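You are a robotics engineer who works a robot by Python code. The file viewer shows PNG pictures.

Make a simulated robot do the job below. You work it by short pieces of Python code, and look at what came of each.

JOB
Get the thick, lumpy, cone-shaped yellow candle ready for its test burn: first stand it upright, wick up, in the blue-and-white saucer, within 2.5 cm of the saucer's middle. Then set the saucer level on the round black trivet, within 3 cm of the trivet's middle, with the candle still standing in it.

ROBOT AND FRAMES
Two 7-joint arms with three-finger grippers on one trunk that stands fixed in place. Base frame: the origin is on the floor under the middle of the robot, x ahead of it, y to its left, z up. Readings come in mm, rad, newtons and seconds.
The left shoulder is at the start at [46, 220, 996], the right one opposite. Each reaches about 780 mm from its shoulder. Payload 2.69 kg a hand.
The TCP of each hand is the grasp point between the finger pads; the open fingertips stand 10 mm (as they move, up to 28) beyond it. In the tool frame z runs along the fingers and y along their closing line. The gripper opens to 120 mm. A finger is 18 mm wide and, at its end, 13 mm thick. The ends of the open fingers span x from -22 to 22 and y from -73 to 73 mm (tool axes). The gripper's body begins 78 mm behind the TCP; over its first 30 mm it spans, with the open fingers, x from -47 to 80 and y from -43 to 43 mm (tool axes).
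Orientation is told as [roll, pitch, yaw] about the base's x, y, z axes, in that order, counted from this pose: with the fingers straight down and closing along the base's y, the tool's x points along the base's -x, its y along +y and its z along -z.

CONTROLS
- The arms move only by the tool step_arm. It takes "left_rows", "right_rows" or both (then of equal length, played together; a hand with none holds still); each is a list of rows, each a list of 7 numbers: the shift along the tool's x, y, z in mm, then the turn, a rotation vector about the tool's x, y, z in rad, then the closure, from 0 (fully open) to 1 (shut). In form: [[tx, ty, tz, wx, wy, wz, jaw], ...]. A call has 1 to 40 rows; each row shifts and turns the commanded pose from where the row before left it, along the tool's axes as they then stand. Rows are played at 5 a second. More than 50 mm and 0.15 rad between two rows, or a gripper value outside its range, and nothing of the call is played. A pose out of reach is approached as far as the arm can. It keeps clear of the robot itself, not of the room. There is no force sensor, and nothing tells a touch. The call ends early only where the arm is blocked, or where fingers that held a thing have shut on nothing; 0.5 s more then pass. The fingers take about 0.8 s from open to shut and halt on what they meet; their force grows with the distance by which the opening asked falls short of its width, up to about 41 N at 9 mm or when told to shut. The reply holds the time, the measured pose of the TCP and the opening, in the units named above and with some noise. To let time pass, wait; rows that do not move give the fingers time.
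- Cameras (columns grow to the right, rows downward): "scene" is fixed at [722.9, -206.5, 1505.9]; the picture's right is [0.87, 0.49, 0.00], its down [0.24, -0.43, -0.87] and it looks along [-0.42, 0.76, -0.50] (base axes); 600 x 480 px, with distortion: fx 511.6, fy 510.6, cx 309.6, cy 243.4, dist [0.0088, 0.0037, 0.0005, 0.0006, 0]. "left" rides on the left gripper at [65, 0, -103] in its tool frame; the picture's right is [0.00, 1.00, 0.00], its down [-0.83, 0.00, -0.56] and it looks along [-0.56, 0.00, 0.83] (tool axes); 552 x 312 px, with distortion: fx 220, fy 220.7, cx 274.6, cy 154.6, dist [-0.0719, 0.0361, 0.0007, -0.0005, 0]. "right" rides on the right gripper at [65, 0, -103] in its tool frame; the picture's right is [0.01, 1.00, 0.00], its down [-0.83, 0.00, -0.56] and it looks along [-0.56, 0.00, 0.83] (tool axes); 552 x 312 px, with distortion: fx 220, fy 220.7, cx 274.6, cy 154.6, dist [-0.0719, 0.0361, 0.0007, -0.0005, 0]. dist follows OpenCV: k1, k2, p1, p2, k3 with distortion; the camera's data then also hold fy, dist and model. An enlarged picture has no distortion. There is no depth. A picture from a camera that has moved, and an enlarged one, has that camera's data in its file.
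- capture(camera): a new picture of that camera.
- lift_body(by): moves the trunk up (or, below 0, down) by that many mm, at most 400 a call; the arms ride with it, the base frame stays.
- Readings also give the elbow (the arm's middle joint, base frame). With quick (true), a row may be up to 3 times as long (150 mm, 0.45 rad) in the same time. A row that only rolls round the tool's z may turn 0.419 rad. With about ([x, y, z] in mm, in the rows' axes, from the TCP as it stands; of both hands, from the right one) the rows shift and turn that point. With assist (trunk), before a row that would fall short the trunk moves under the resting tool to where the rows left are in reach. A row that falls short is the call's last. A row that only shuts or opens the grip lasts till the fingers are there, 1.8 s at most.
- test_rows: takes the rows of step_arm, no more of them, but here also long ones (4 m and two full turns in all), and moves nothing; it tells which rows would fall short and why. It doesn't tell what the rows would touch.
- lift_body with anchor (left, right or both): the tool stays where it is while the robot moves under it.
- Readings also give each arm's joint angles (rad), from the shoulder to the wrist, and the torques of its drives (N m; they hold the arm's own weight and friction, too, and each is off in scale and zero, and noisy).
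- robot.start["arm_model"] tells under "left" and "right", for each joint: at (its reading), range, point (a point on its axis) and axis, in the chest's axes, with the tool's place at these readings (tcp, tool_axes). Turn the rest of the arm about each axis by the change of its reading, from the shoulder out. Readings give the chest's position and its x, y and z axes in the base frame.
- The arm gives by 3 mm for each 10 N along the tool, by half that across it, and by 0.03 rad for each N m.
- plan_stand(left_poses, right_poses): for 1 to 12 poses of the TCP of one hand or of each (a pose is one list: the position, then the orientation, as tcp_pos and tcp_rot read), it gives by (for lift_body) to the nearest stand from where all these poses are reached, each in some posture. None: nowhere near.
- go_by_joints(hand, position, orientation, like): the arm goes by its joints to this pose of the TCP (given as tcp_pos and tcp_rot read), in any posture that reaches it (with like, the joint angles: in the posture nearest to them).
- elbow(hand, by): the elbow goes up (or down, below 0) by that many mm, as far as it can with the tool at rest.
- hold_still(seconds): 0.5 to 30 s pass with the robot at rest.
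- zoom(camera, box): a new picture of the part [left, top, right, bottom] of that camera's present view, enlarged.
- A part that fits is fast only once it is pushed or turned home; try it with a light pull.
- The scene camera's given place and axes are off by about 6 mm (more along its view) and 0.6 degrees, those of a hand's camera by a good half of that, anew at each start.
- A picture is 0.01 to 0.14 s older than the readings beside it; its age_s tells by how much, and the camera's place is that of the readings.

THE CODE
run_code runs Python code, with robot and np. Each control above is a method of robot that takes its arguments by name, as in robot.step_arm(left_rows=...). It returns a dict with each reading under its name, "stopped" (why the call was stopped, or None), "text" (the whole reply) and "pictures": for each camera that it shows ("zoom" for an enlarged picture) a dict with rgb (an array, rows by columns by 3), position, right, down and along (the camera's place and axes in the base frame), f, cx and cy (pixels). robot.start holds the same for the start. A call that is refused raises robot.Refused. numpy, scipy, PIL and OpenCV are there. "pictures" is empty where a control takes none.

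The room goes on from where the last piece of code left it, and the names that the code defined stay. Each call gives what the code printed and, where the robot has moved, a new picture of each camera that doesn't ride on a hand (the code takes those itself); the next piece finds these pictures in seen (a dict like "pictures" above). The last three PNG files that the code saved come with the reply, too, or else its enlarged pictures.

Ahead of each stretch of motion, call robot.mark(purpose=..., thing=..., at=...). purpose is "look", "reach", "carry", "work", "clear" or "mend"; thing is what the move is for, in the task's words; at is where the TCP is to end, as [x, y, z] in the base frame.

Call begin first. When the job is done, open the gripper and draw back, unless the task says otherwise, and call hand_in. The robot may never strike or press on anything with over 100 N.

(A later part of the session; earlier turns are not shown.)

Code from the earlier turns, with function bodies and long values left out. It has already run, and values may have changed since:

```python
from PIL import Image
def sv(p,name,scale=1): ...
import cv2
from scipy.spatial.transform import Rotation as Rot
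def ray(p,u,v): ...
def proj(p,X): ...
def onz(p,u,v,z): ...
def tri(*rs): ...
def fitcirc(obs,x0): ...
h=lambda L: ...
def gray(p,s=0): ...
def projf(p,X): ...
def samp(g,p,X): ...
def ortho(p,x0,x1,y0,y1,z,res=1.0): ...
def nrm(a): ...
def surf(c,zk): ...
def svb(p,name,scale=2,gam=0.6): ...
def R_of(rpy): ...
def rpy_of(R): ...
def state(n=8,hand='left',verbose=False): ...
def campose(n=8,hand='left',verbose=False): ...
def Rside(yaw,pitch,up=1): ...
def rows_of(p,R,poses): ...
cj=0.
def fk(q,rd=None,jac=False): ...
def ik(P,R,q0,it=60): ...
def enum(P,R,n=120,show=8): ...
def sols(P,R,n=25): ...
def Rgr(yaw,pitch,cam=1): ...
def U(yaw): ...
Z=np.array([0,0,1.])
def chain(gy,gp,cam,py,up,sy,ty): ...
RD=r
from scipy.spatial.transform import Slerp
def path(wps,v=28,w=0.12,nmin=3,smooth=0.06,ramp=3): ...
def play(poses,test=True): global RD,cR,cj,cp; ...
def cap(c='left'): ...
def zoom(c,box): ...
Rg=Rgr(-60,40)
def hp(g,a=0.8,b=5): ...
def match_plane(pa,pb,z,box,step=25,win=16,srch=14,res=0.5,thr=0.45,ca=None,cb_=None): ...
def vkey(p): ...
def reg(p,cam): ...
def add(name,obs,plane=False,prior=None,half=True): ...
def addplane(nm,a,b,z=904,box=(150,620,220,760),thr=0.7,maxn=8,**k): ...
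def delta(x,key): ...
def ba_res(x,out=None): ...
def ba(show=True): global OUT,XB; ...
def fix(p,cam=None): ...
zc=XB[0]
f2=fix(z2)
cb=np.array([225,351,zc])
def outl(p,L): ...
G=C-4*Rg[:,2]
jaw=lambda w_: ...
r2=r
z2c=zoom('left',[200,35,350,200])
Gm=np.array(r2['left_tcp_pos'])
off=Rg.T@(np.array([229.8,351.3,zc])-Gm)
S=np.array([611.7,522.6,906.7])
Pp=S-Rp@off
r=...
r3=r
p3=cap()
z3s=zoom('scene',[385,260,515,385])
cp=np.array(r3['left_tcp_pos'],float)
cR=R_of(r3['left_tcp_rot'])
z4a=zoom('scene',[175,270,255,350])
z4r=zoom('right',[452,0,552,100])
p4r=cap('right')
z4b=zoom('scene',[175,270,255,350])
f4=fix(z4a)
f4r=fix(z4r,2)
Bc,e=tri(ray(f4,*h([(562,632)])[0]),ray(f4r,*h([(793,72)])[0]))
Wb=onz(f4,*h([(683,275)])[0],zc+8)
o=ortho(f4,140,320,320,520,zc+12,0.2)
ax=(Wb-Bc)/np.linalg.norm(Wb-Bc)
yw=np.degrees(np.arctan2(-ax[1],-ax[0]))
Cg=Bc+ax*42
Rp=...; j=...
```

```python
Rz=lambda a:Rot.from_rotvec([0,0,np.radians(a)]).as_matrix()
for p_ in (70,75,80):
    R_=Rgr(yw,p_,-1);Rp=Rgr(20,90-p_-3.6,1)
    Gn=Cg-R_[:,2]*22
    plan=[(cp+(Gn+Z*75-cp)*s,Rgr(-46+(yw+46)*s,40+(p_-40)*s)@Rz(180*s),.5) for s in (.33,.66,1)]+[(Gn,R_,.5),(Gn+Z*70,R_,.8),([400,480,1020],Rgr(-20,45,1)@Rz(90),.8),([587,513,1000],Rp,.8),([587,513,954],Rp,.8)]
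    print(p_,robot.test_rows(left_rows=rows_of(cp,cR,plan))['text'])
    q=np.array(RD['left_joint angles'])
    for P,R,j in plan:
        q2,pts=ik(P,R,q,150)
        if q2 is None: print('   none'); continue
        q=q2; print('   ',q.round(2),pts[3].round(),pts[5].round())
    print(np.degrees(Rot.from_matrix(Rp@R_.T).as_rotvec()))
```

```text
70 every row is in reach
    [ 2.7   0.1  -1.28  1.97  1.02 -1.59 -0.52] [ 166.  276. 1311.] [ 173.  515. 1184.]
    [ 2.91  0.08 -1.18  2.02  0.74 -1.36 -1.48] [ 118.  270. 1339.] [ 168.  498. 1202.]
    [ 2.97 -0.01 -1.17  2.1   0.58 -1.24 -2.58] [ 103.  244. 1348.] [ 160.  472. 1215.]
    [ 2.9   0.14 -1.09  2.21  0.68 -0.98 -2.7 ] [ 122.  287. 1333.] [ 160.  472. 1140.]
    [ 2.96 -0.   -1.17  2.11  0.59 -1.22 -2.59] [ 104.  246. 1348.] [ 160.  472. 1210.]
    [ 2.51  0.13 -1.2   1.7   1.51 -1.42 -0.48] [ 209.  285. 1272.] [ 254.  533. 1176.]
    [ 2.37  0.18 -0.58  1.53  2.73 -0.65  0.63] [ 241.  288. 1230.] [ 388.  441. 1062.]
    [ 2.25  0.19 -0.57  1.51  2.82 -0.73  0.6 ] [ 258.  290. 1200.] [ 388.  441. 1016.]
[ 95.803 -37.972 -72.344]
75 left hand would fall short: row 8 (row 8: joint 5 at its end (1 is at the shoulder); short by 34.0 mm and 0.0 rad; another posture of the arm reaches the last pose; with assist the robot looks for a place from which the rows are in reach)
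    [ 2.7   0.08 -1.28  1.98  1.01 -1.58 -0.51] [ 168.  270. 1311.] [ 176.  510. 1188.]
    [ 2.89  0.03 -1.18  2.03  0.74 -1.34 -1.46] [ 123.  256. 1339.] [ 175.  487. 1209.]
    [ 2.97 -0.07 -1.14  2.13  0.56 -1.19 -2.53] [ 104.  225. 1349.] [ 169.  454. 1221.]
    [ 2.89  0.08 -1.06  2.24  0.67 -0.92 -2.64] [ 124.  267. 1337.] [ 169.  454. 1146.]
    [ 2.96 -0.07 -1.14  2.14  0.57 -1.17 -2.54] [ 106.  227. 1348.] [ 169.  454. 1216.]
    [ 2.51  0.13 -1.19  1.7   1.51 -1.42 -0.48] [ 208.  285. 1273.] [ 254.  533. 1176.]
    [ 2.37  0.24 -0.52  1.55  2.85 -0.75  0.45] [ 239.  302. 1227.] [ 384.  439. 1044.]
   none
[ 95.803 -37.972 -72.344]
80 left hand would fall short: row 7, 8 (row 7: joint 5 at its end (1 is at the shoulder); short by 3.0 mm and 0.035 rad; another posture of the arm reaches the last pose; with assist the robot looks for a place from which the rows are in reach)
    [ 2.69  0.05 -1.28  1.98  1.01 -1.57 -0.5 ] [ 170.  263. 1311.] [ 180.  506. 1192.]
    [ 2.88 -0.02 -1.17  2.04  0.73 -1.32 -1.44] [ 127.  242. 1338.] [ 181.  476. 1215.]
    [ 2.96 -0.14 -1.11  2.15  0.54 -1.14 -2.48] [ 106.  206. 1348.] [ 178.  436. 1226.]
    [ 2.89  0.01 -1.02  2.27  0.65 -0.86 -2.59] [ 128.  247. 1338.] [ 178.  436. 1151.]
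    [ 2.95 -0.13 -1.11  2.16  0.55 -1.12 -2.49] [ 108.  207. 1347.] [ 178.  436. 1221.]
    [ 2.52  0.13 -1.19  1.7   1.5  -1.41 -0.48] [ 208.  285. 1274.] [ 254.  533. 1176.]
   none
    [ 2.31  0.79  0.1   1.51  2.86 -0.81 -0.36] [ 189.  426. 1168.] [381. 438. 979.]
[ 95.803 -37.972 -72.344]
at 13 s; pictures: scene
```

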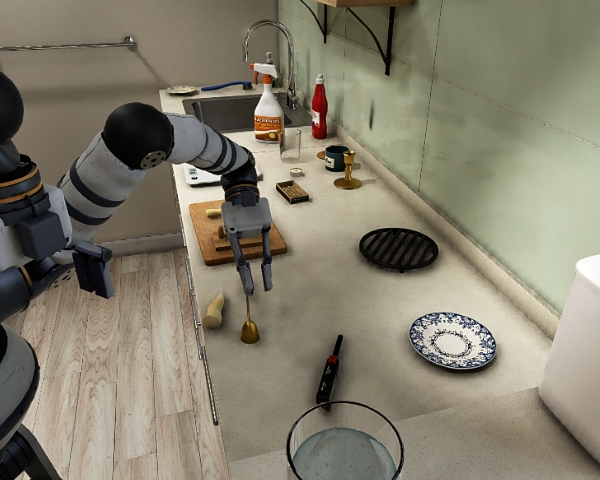

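```python
z3t=[zoom('left',b) for b in ([0,10,120,140],[30,140,190,260],[140,10,260,130])]
p_=74;R_=Rgr(yw,p_,-1);Gn=Cg-R_[:,2]*22;H=Gn+Z*50
robot.mark(purpose='mend',thing='thick cone-shaped yellow candle',at=Gn.tolist())
wp=[(cp+(H-cp)*np.array([s,s,s*s]),Rgr(-46+(yw+46)*s,40+(p_-40)*s)@Rz(180*s),jaw(20+36*s)) for s in (.25,.5,.75,1)]
r=play(path(wp,w=.145,ramp=2));r5=r
p5=cap();sv(p5,'a.png',2)
z5c=zoom('left',[200,110,350,255]);sv(z5c,'b.png',2)
z5s=zoom('scene',[170,255,265,350]);sv(z5s,'c.png',2)
```

```text
rows 26 stopped None t 18.8 pos [193.6, 402.4, 982.9] err [-0.844 -1.274 -0.606] rot err [ 0.002 -0.002 -0.003] w 56.0
q [2.789, -0.084, -1.23, 2.175, 0.737, -1.213, -2.726] tq [7.38, -5.17, -3.4, -4.71, 0.16, -0.36, -0.01] elbow [147.2, 221.5, 1328.5] chest [-17.2, 0.7, 1076.9]
at 19 s; pictures: scene, a.png, b.png, c.png
```

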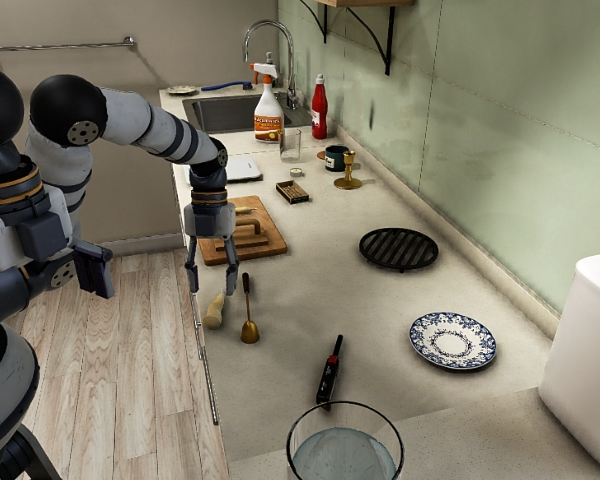

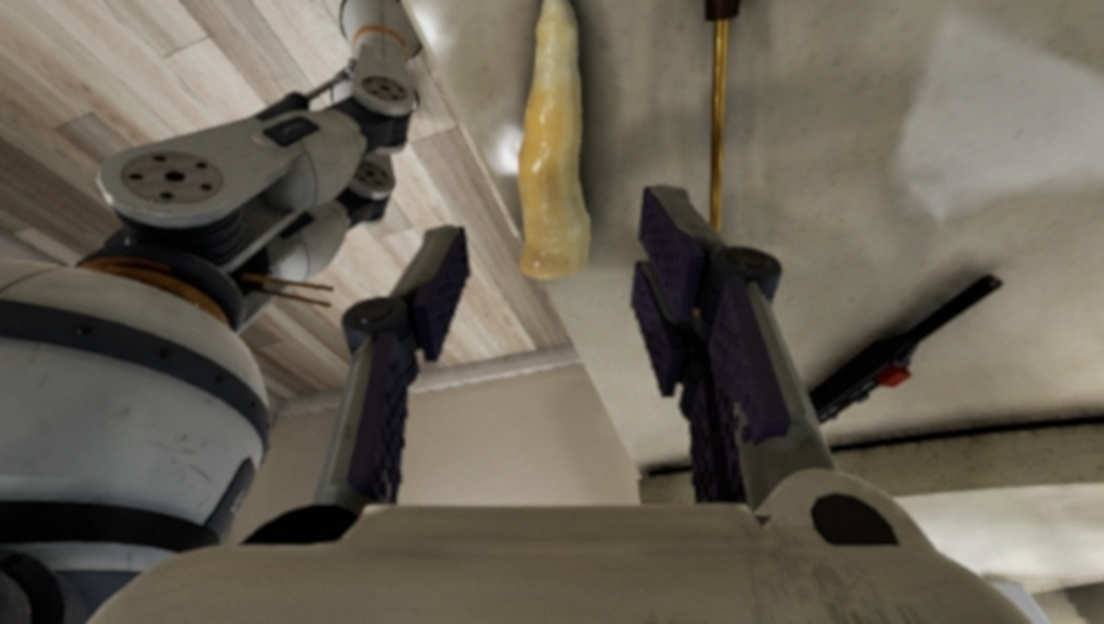

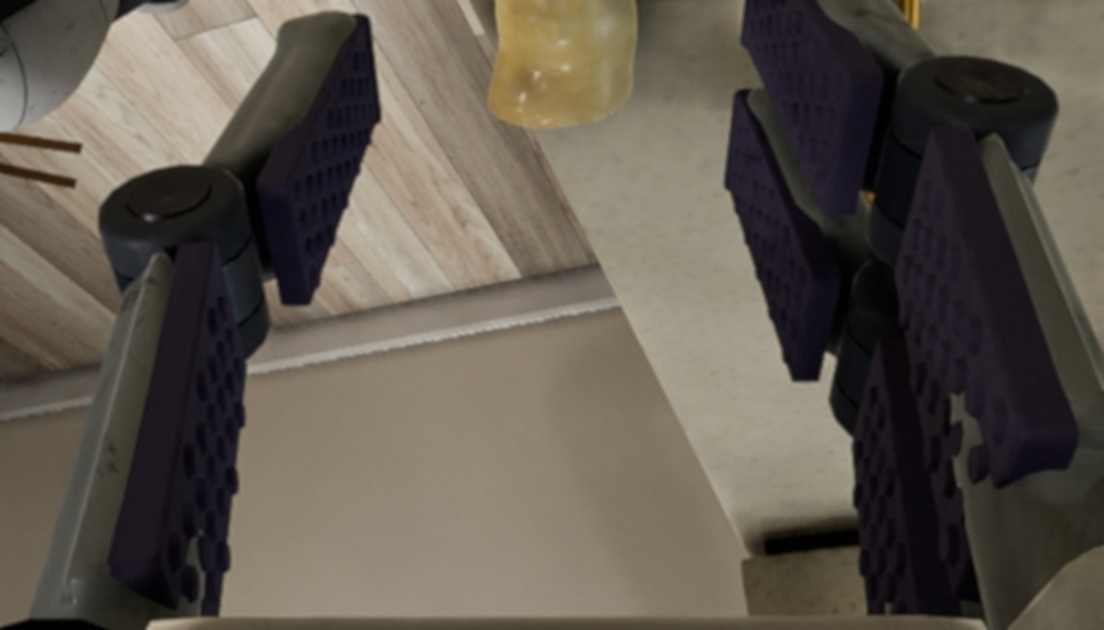

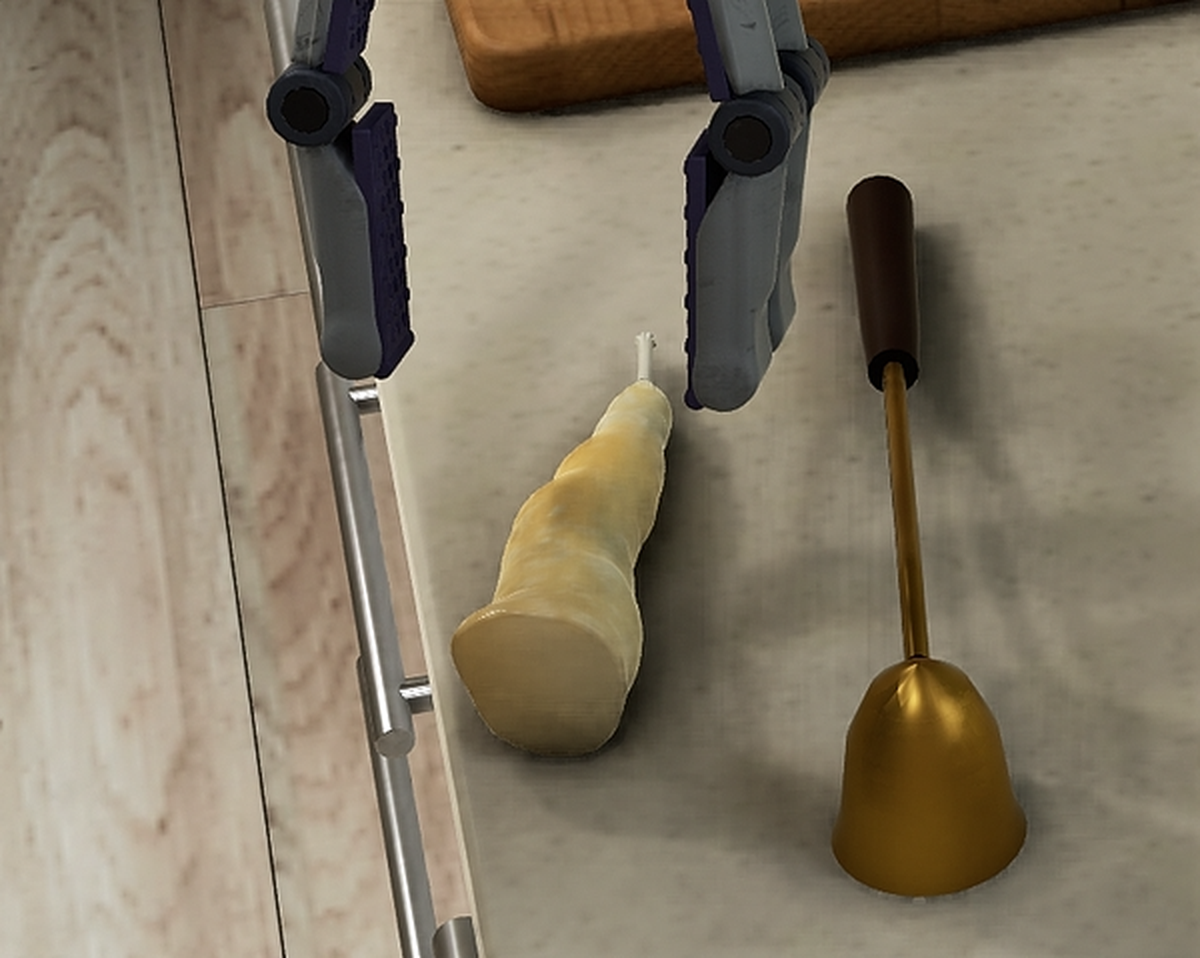

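```python
z5d=zoom('left',[215,0,340,150]);z5e=zoom('left',[235,55,320,145])
z5t=[zoom('left',b) for b in ([370,0,552,130],[400,110,552,210])]
f5=fix(z5d)
wy=R_[:,1]
def sheet(p,O,a,b,ar,br,res=0.12,grid=10):
    A,B=np.meshgrid(np.arange(*ar,res),np.arange(*br,res));X=O+A.reshape(-1,1)*a+B.reshape(-1,1)*b
    uv=projf(p,X).astype(np.float32);im=cv2.remap(p['rgb'],uv[:,0].reshape(A.shape),uv[:,1].reshape(A.shape),cv2.INTER_CUBIC)
    for k in range(int(np.ceil(ar[0]/grid))*grid,ar[1],grid):
        u=int((k-ar[0])/res);cv2.line(im,(u,0),(u,im.shape[0]),(0,0,255),1);cv2.putText(im,str(k),(u+2,12),0,.45,(255,0,0))
    for k in range(int(np.ceil(br[0]/grid))*grid,br[1],grid):
        u=int((k-br[0])/res);cv2.line(im,(0,u),(im.shape[1],u),(0,0,255),1);cv2.putText(im,str(k),(2,u-2),0,.45,(255,0,0))
    return im
im1=sheet(f5,Bc,ax,wy,(-15,115),(-22,22))
im2=sheet(f2,cb,Z,-Rg[:,1],(-15,115),(-22,22))
Image.fromarray(np.vstack([im1,im2])).save('a.png');sv(z5e,'b.png',2);print(wy)
```

```text
[0.893 0.45  0.   ]
at 19 s; pictures: a.png, b.png
```

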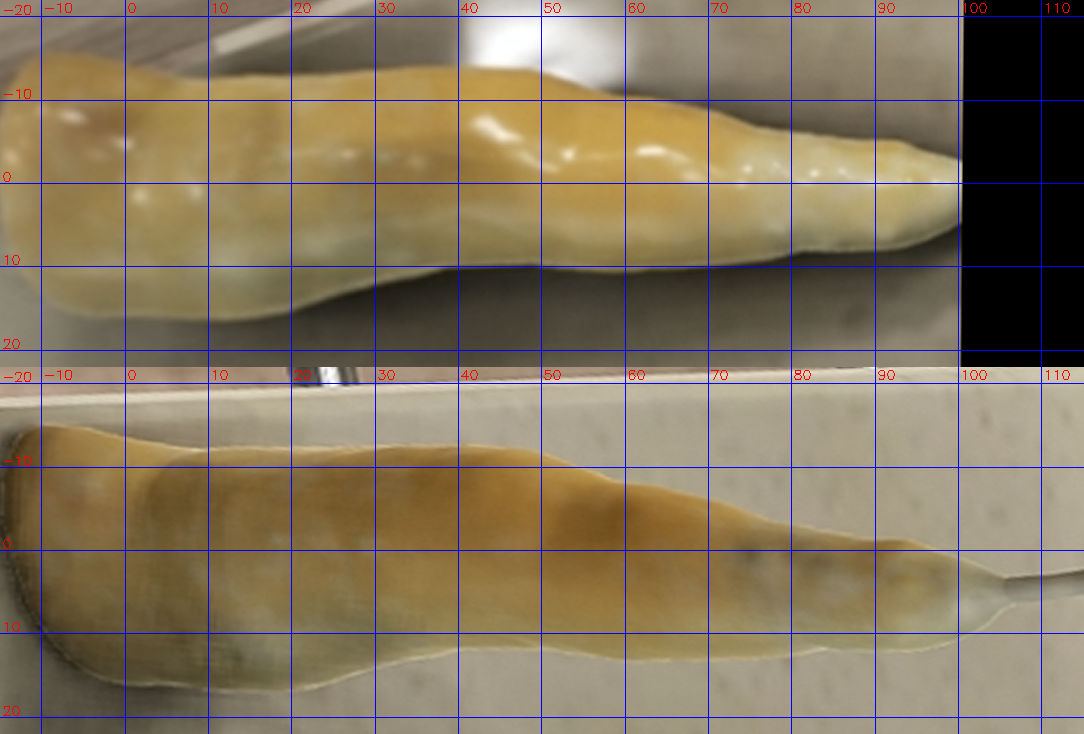

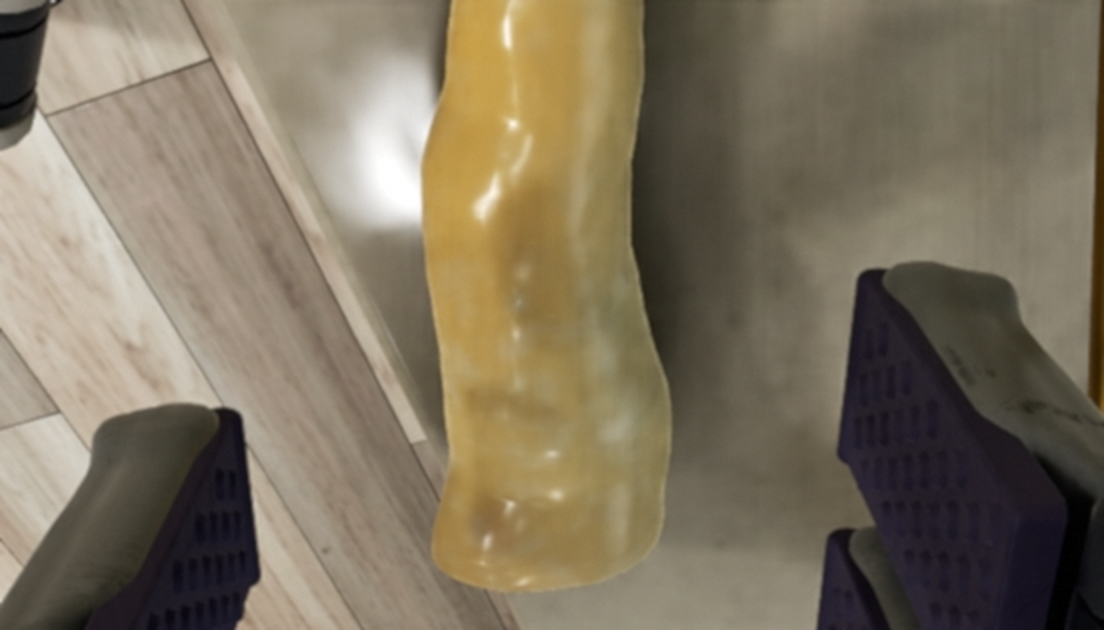

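```python
a2=ax-0.12*wy;yw2=np.degrees(np.arctan2(-a2[1],-a2[0]));R6=Rgr(yw2,77,-1)
Cg=Bc+ax*35-0.6*wy
G6=Cg-R6[:,2]*((934.8-Cg[2])/np.sin(np.radians(77)));print(yw2,G6)
cp=cp+0.6*(np.array(r5['left_tcp_pos'])-cp)
robot.mark(purpose='mend',thing='thick cone-shaped yellow candle',at=G6.tolist())
r=play(path([(G6,R6,jaw(46))],v=14,ramp=2)+[(G6,R6,jaw(36)),(G6,R6,jaw(29)),(G6,R6,jaw(20))]);r6=r
p6=cap();z6c=zoom('left',[190,20,360,200]);sv(z6c,'a.png',2)
z6s=zoom('scene',[175,270,255,350]);sv(z6s,'b.png',2)
Image.fromarray(sheet(fix(z6c),Bc,ax,wy,(-15,115),(-22,22))).save('c.png')
```

```text
-56.38590276783281 [196.972 395.981 934.8  ]
rows 9 stopped None t 22.7 pos [195.5, 395.9, 934.6] err [-1.472 -0.081 -0.2  ] rot err [-0.     0.003 -0.001] w 27.0
q [2.719, -0.073, -1.152, 2.29, 0.885, -1.03, -2.71] tq [7.43, -4.01, -3.65, -3.98, 0.08, -0.29, -0.01] elbow [166.4, 227.8, 1315.0] chest [-16.7, 0.6, 1076.4]
at 23 s; pictures: scene, a.png, b.png, c.png
```

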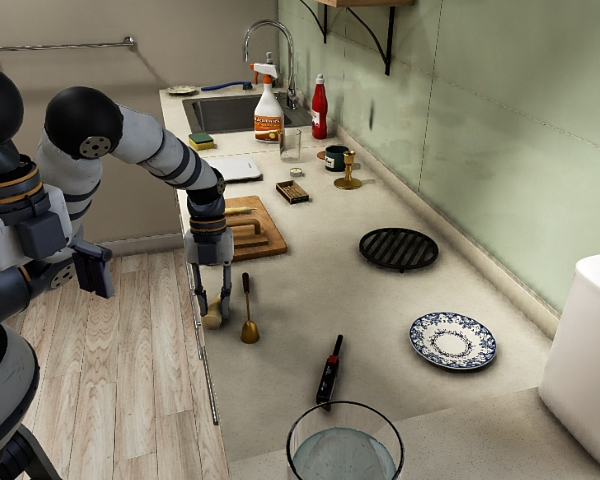

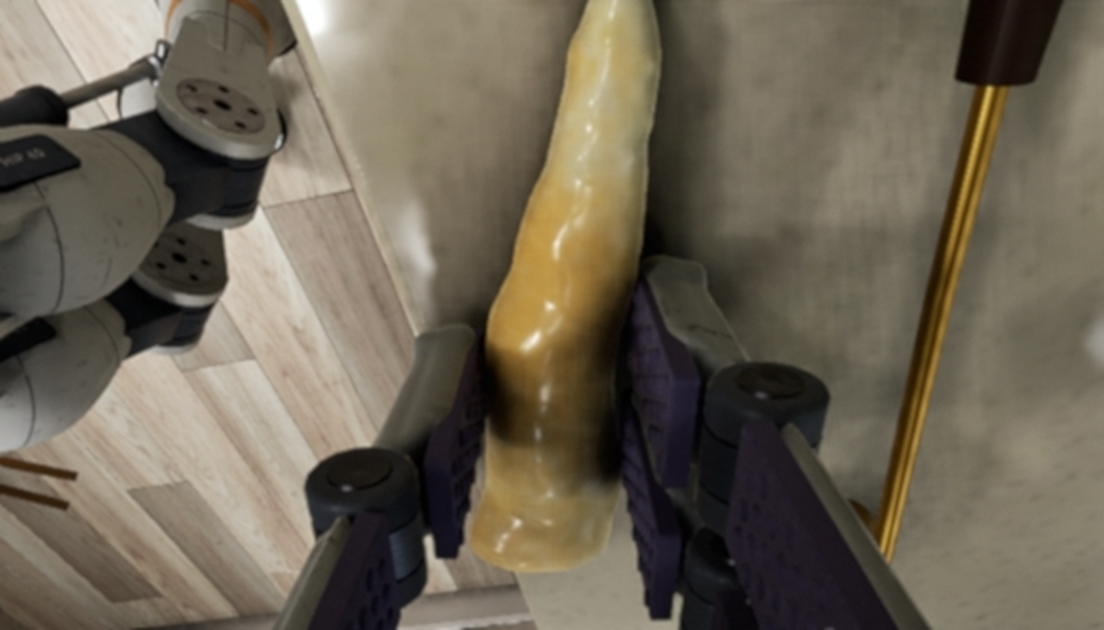

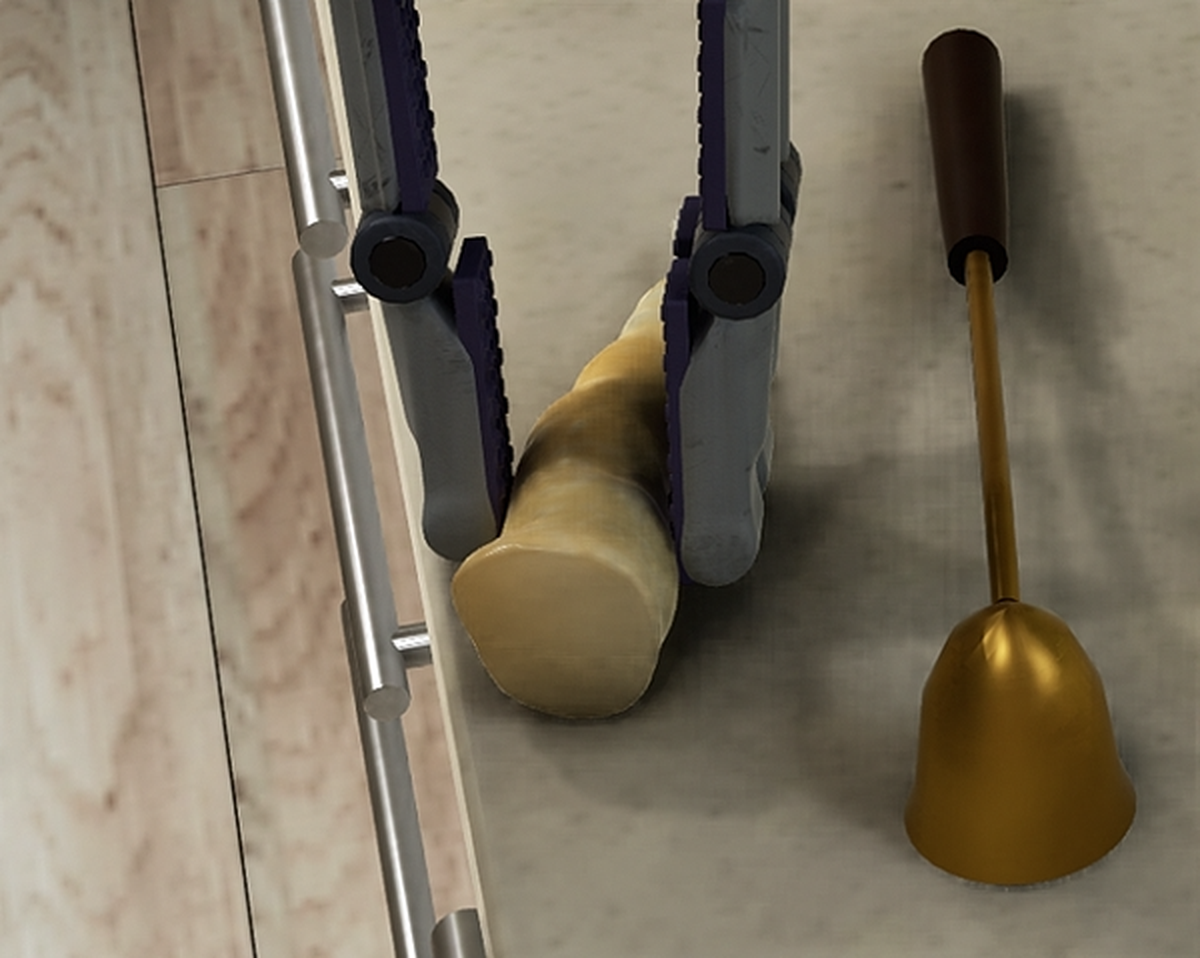

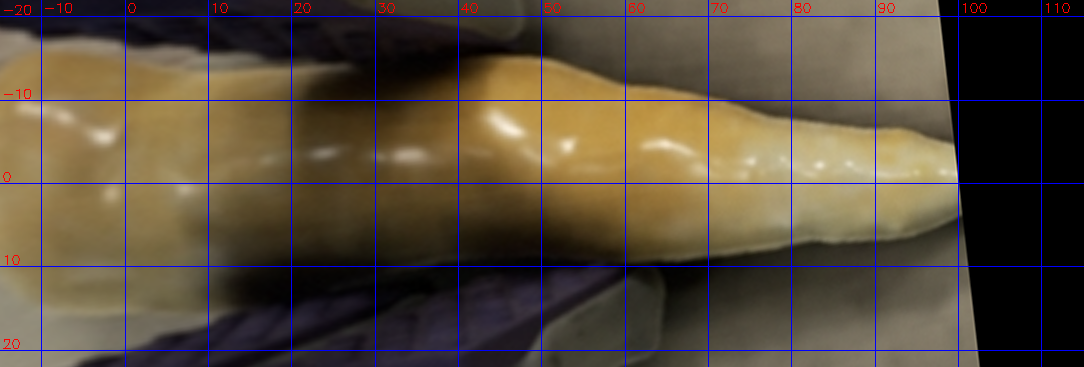

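```python
robot.mark(purpose='carry',thing='thick cone-shaped yellow candle',at=[590,520,946])
r=play(path([(G6+Z*15,R6,jaw(16))],v=8,ramp=1.5));r7=r
z7c=zoom('left',[190,20,360,200]);sv(z7c,'a.png',2)
z7s=zoom('scene',[175,270,255,350]);sv(z7s,'b.png',2)
```

```text
rows 4 stopped None t 23.9 pos [196.1, 397.1, 950.4] err [-0.872  1.119  0.6  ] rot err [ 0.001  0.002 -0.   ] w 27.0
q [2.742, -0.105, -1.176, 2.271, 0.841, -1.077, -2.674] tq [7.5, -4.27, -3.66, -4.67, 0.02, -0.4, 0.03] elbow [161.3, 215.4, 1319.6] chest [-16.7, 0.7, 1076.4]
at 24 s; pictures: scene, a.png, b.png
```

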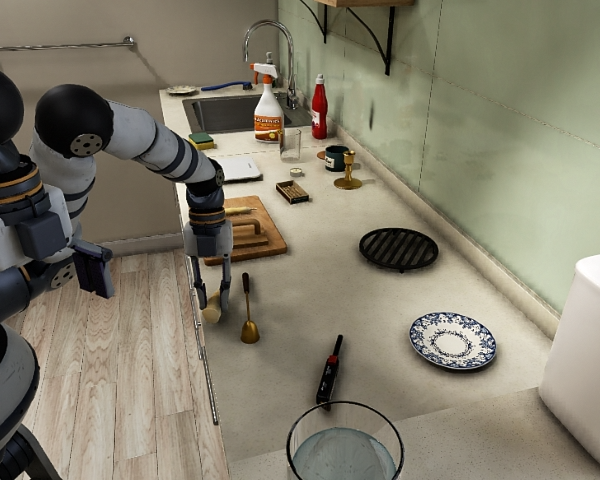

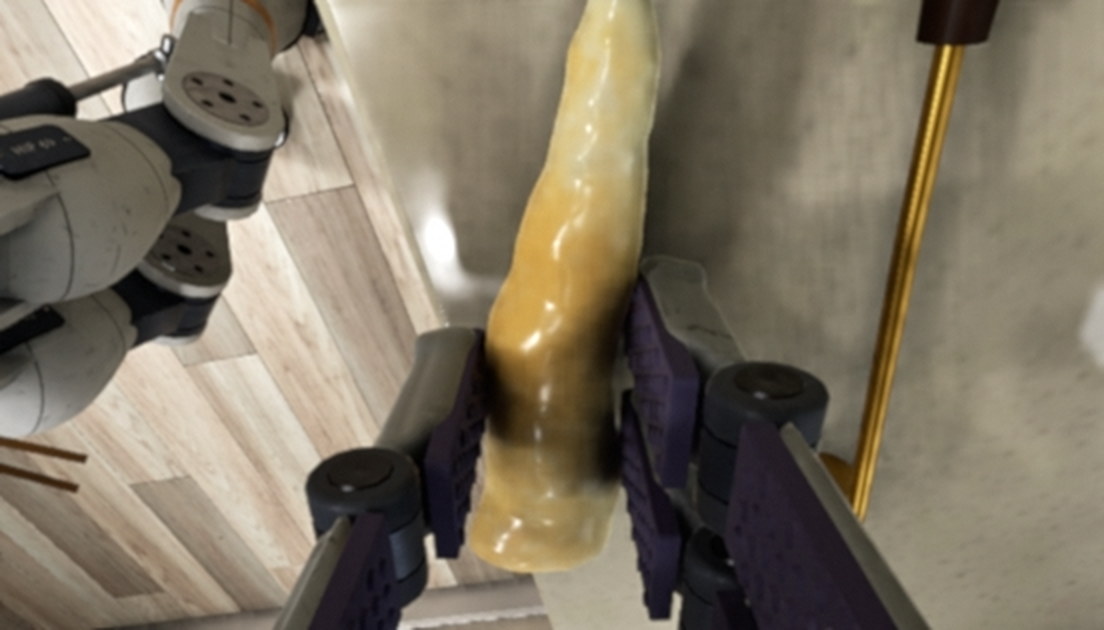

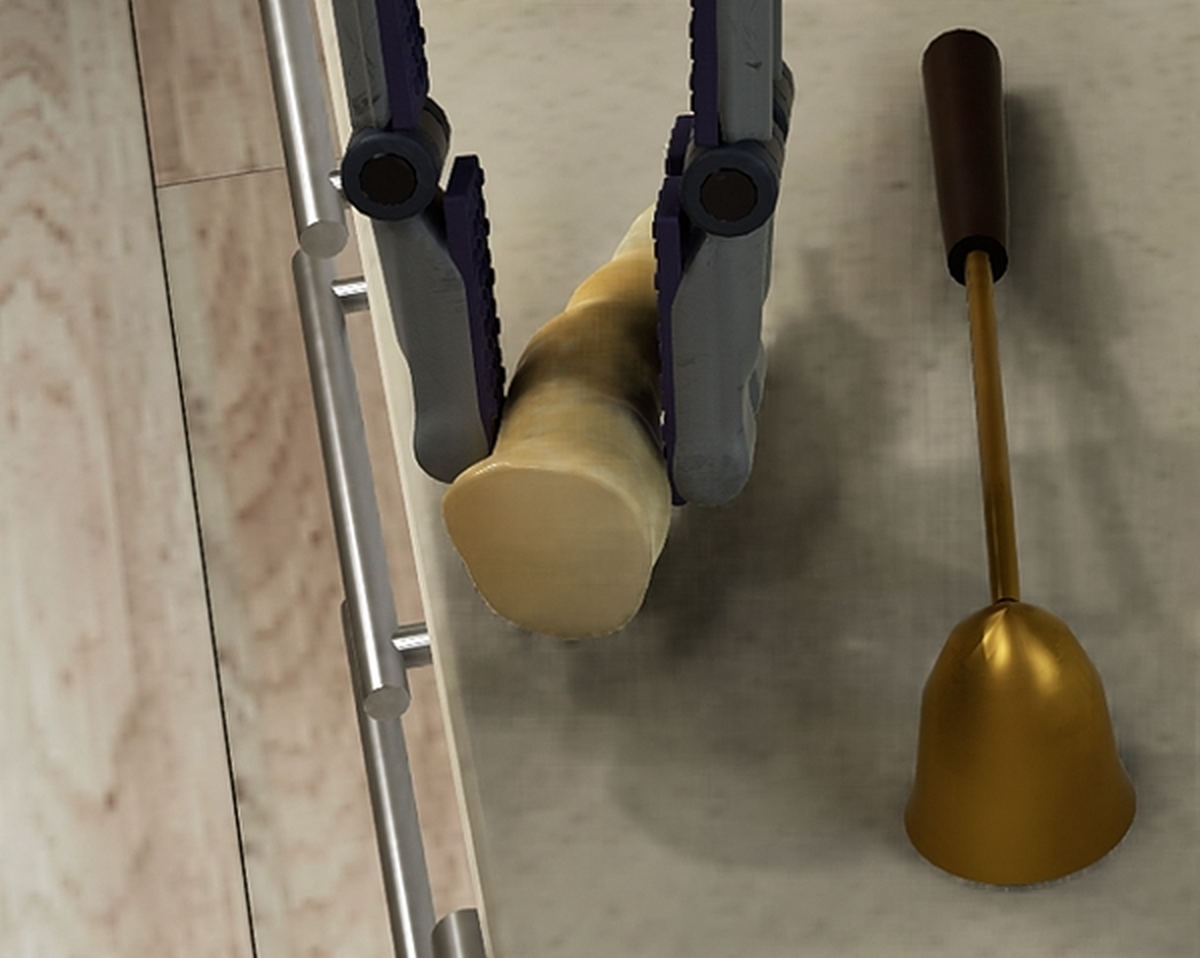

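```python
P6=np.array(r6['left_tcp_pos'])+[.5,.5,0]
up=ax-0.04*wy+0.033*Z;up/=np.linalg.norm(up);up_t=R6.T@up;B_t=R6.T@(Bc-P6);print(up_t,B_t)
def Rup(yaw,up_t):
    f=np.array([0,0,1.])-up_t*up_t[2];f/=np.linalg.norm(f)
    return np.c_[U(yaw),np.cross(Z,U(yaw)),Z]@np.c_[f,np.cross(up_t,f),up_t].T
Rp=Rup(8,up_t);Pp=S-Rp@B_t;print(Pp,Rp)
BODY=np.array([[x,y,z] for x in (-47,80) for y in (-43,43) for z in (-78,-150)]+[[x,y,-220] for x in(-50,50) for y in(-50,50)])
print('lowest body at placing',(Pp+BODY@Rp.T)[:,2].min())
sl=Slerp([0,1],Rot.from_matrix(np.array([R6,Rp])));j=cj
wp=[(G6+[12,10,58],sl(.02).as_matrix(),j,18),([290,455,1020],sl(.25).as_matrix(),j),([490,510,1015],sl(.85).as_matrix(),j),(Pp+[-6,-1,42],Rp,j),(Pp+Z*20,Rp,j,14)]
ps_=path(wp,v=26,w=.11)
print([int((P+BODY@R.T)[:,2].min()) for P,R,_ in ps_]);print([int((P+R@B_t)[2]) for P,R,_ in ps_])
robot.mark(purpose='carry',thing='thick cone-shaped yellow candle',at=Pp.tolist())
r=play(ps_);r8=r
p8=cap();sv(p8,'a.png',2)
z8s=zoom('scene',[385,250,515,380]);sv(z8s,'b.png',2)
z8c=zoom('left',[170,0,380,250]);sv(z8c,'c.png',2)
```

```text
[ 0.978  0.079 -0.195] [-35.268  -2.997  28.242]
[591.107 519.575 946.915] [[ 0.181  0.154  0.971]
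 [ 0.107 -0.985  0.137]
 [ 0.978  0.079 -0.195]]
lowest body at placing 912.7282051571727
[1011, 1021, 1036, 1050, 1059, 1068, 1076, 1081, 1075, 1068, 1061, 1054, 1046, 1039, 1032, 1024, 1017, 1011, 1004, 999, 993, 988, 982, 973, 963, 953, 942, 935, 932]
[933, 943, 958, 971, 978, 983, 987, 990, 989, 987, 986, 984, 982, 981, 979, 978, 976, 975, 974, 973, 973, 972, 969, 963, 955, 947, 936, 929, 926]
NOT PLAYED left hand would fall short: row 12, 13, 14, 15, 16, 17, 18, 19, 20, 21, 22 (row 12: joint 1, 7 at its end (1 is at the shoulder); short by 5.0 mm and 0.052 rad; another posture of the arm reaches the last pose; with assist the robot looks for a place from which the rows are in reach)
at 24 s; pictures: scene, a.png, b.png, c.png
```

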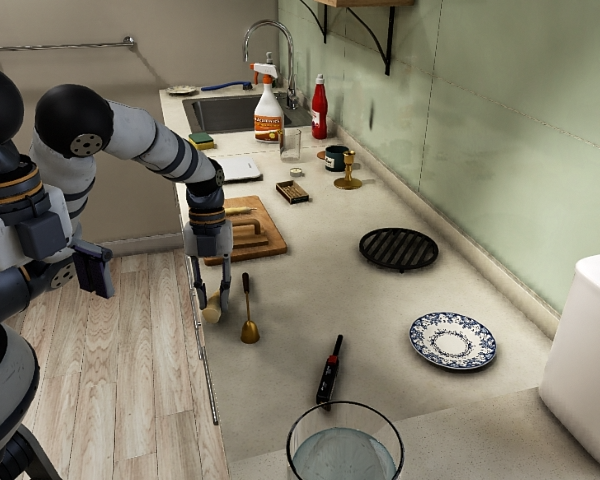

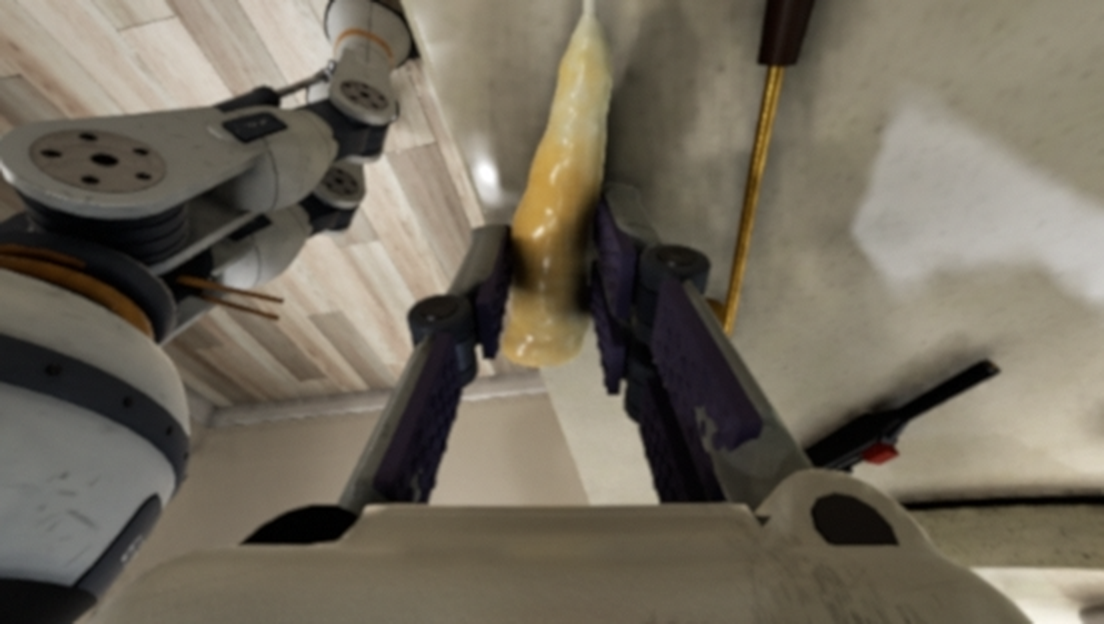

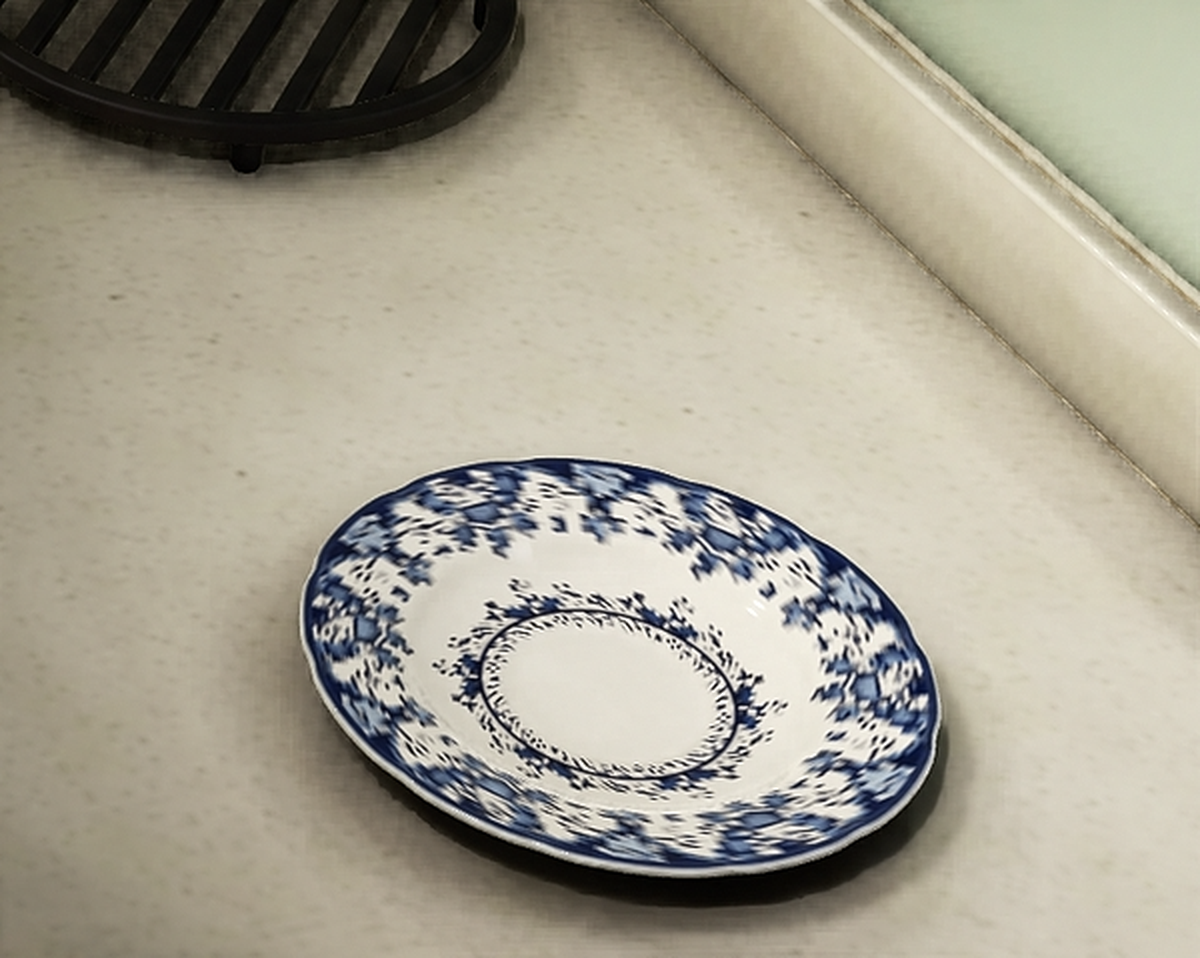

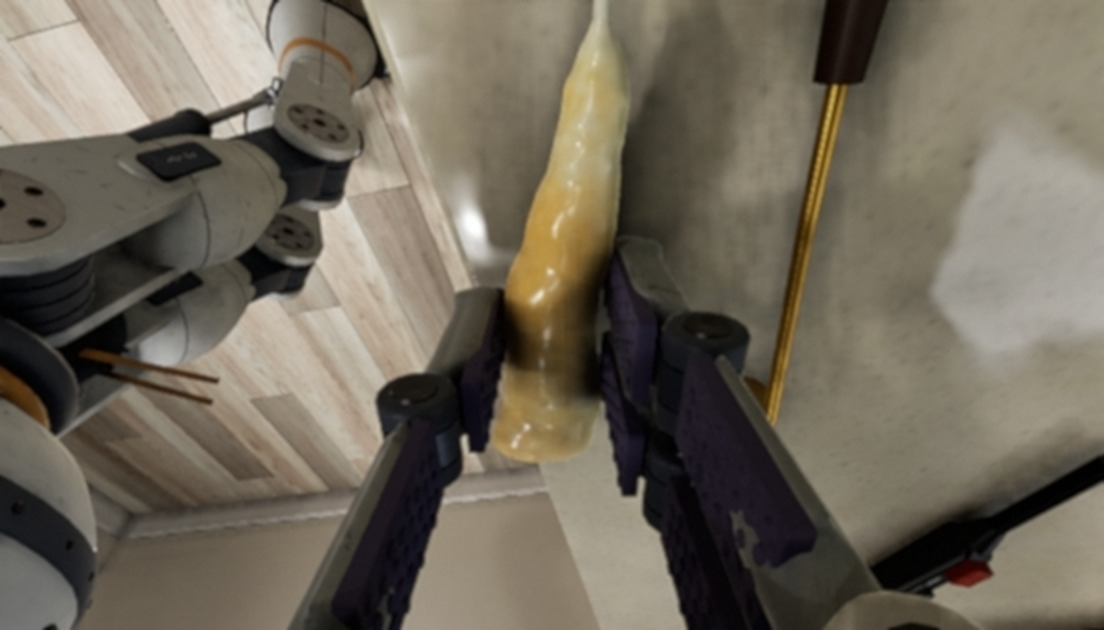

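```python
def Rs_(s): return Rgr(yw2+(8-yw2)*s,77+(11.2-77)*s)@Rz(180-184.6*s)
print(np.degrees(Rot.from_matrix(Rs_(1)@Rp.T).magnitude()),np.degrees(Rot.from_matrix(Rs_(0)@R6.T).magnitude()))
wp=[(G6+[12,10,58],Rs_(.02),j,18),([285,450,1015],Rs_(.25),j),([390,485,1015],Rs_(.55),j),([505,510,1008],Rs_(.85),j),(Pp+[-6,-1,42],Rp,j),(Pp+Z*20,Rp,j,14)]
ps_=path(wp,v=26,w=.125)
lo=[int((P+BODY@R.T)[:,2].min()) for P,R,_ in ps_];print(lo);print([int((P+R@B_t)[2]) for P,R,_ in ps_])
robot.mark(purpose='carry',thing='thick cone-shaped yellow candle',at=Pp.tolist())
r=play(ps_);r8=r
p8=cap();sv(p8,'a.png',2)
z8s=zoom('scene',[385,250,515,380]);sv(z8s,'b.png',2)
z8c=zoom('left',[170,0,380,250]);sv(z8c,'c.png',2)
```

```text
0.05329237974678227 7.907158348856374e-15
[1010, 1020, 1035, 1047, 1048, 1048, 1047, 1047, 1046, 1044, 1043, 1041, 1038, 1036, 1034, 1033, 1033, 1033, 1034, 1036, 1036, 1031, 1027, 1020, 1013, 1007, 1001, 995, 991, 987, 983, 981, 980, 976, 972, 969, 965, 953, 943, 935, 932]
[933, 944, 960, 973, 979, 985, 990, 994, 998, 1000, 1002, 1003, 1003, 1003, 1003, 1002, 1002, 1001, 999, 998, 997, 995, 993, 991, 989, 987, 984, 981, 979, 976, 974, 971, 968, 966, 962, 958, 953, 947, 937, 929, 926]
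Traceback (most recent call last):
  File "code30", line 7, in <module>
    r=play(ps_);r8=r
  File "code15", line 14, in play
    t=robot.test_rows(left_rows=rows)
Refused: the rows must be a list of 1 to 40 entries
at 24 s; pictures: none, as the robot has not moved
```

```python
wp=[(G6+[12,10,58],Rs_(.06),j,18),([280,448,1012],Rs_(.28),j),([385,485,1008],Rs_(.58),j),([495,510,1000],Rs_(.86),j),(Pp+[-8,-1,40],Rp,j),(Pp+Z*20,Rp,j,14)]
ps_=path(wp,v=26,w=.14);print(len(ps_))
assert min((P+BODY@R.T)[:,2].min() for P,R,_ in ps_)>930
r=play(ps_);r8=r
p8=cap();sv(p8,'a.png',2)
z8s=zoom('scene',[385,250,515,380]);sv(z8s,'b.png',2)
z8c=zoom('left',[170,0,380,250]);sv(z8c,'c.png',2)
```

```text
36
rows 36 stopped None t 31.5 pos [588.8, 519.5, 967.5] err [-2.307 -0.075  0.585] rot err [-0.    -0.002 -0.001] w 27.0
q [2.262, 0.375, -0.529, 1.414, 2.515, -0.902, 0.705] tq [15.39, -4.7, -2.03, -6.19, 0.61, -1.31, 0.05] elbow [241.5, 338.3, 1194.0] chest [-16.0, 0.9, 1076.6]
at 31 s; pictures: scene, a.png, b.png, c.png
```

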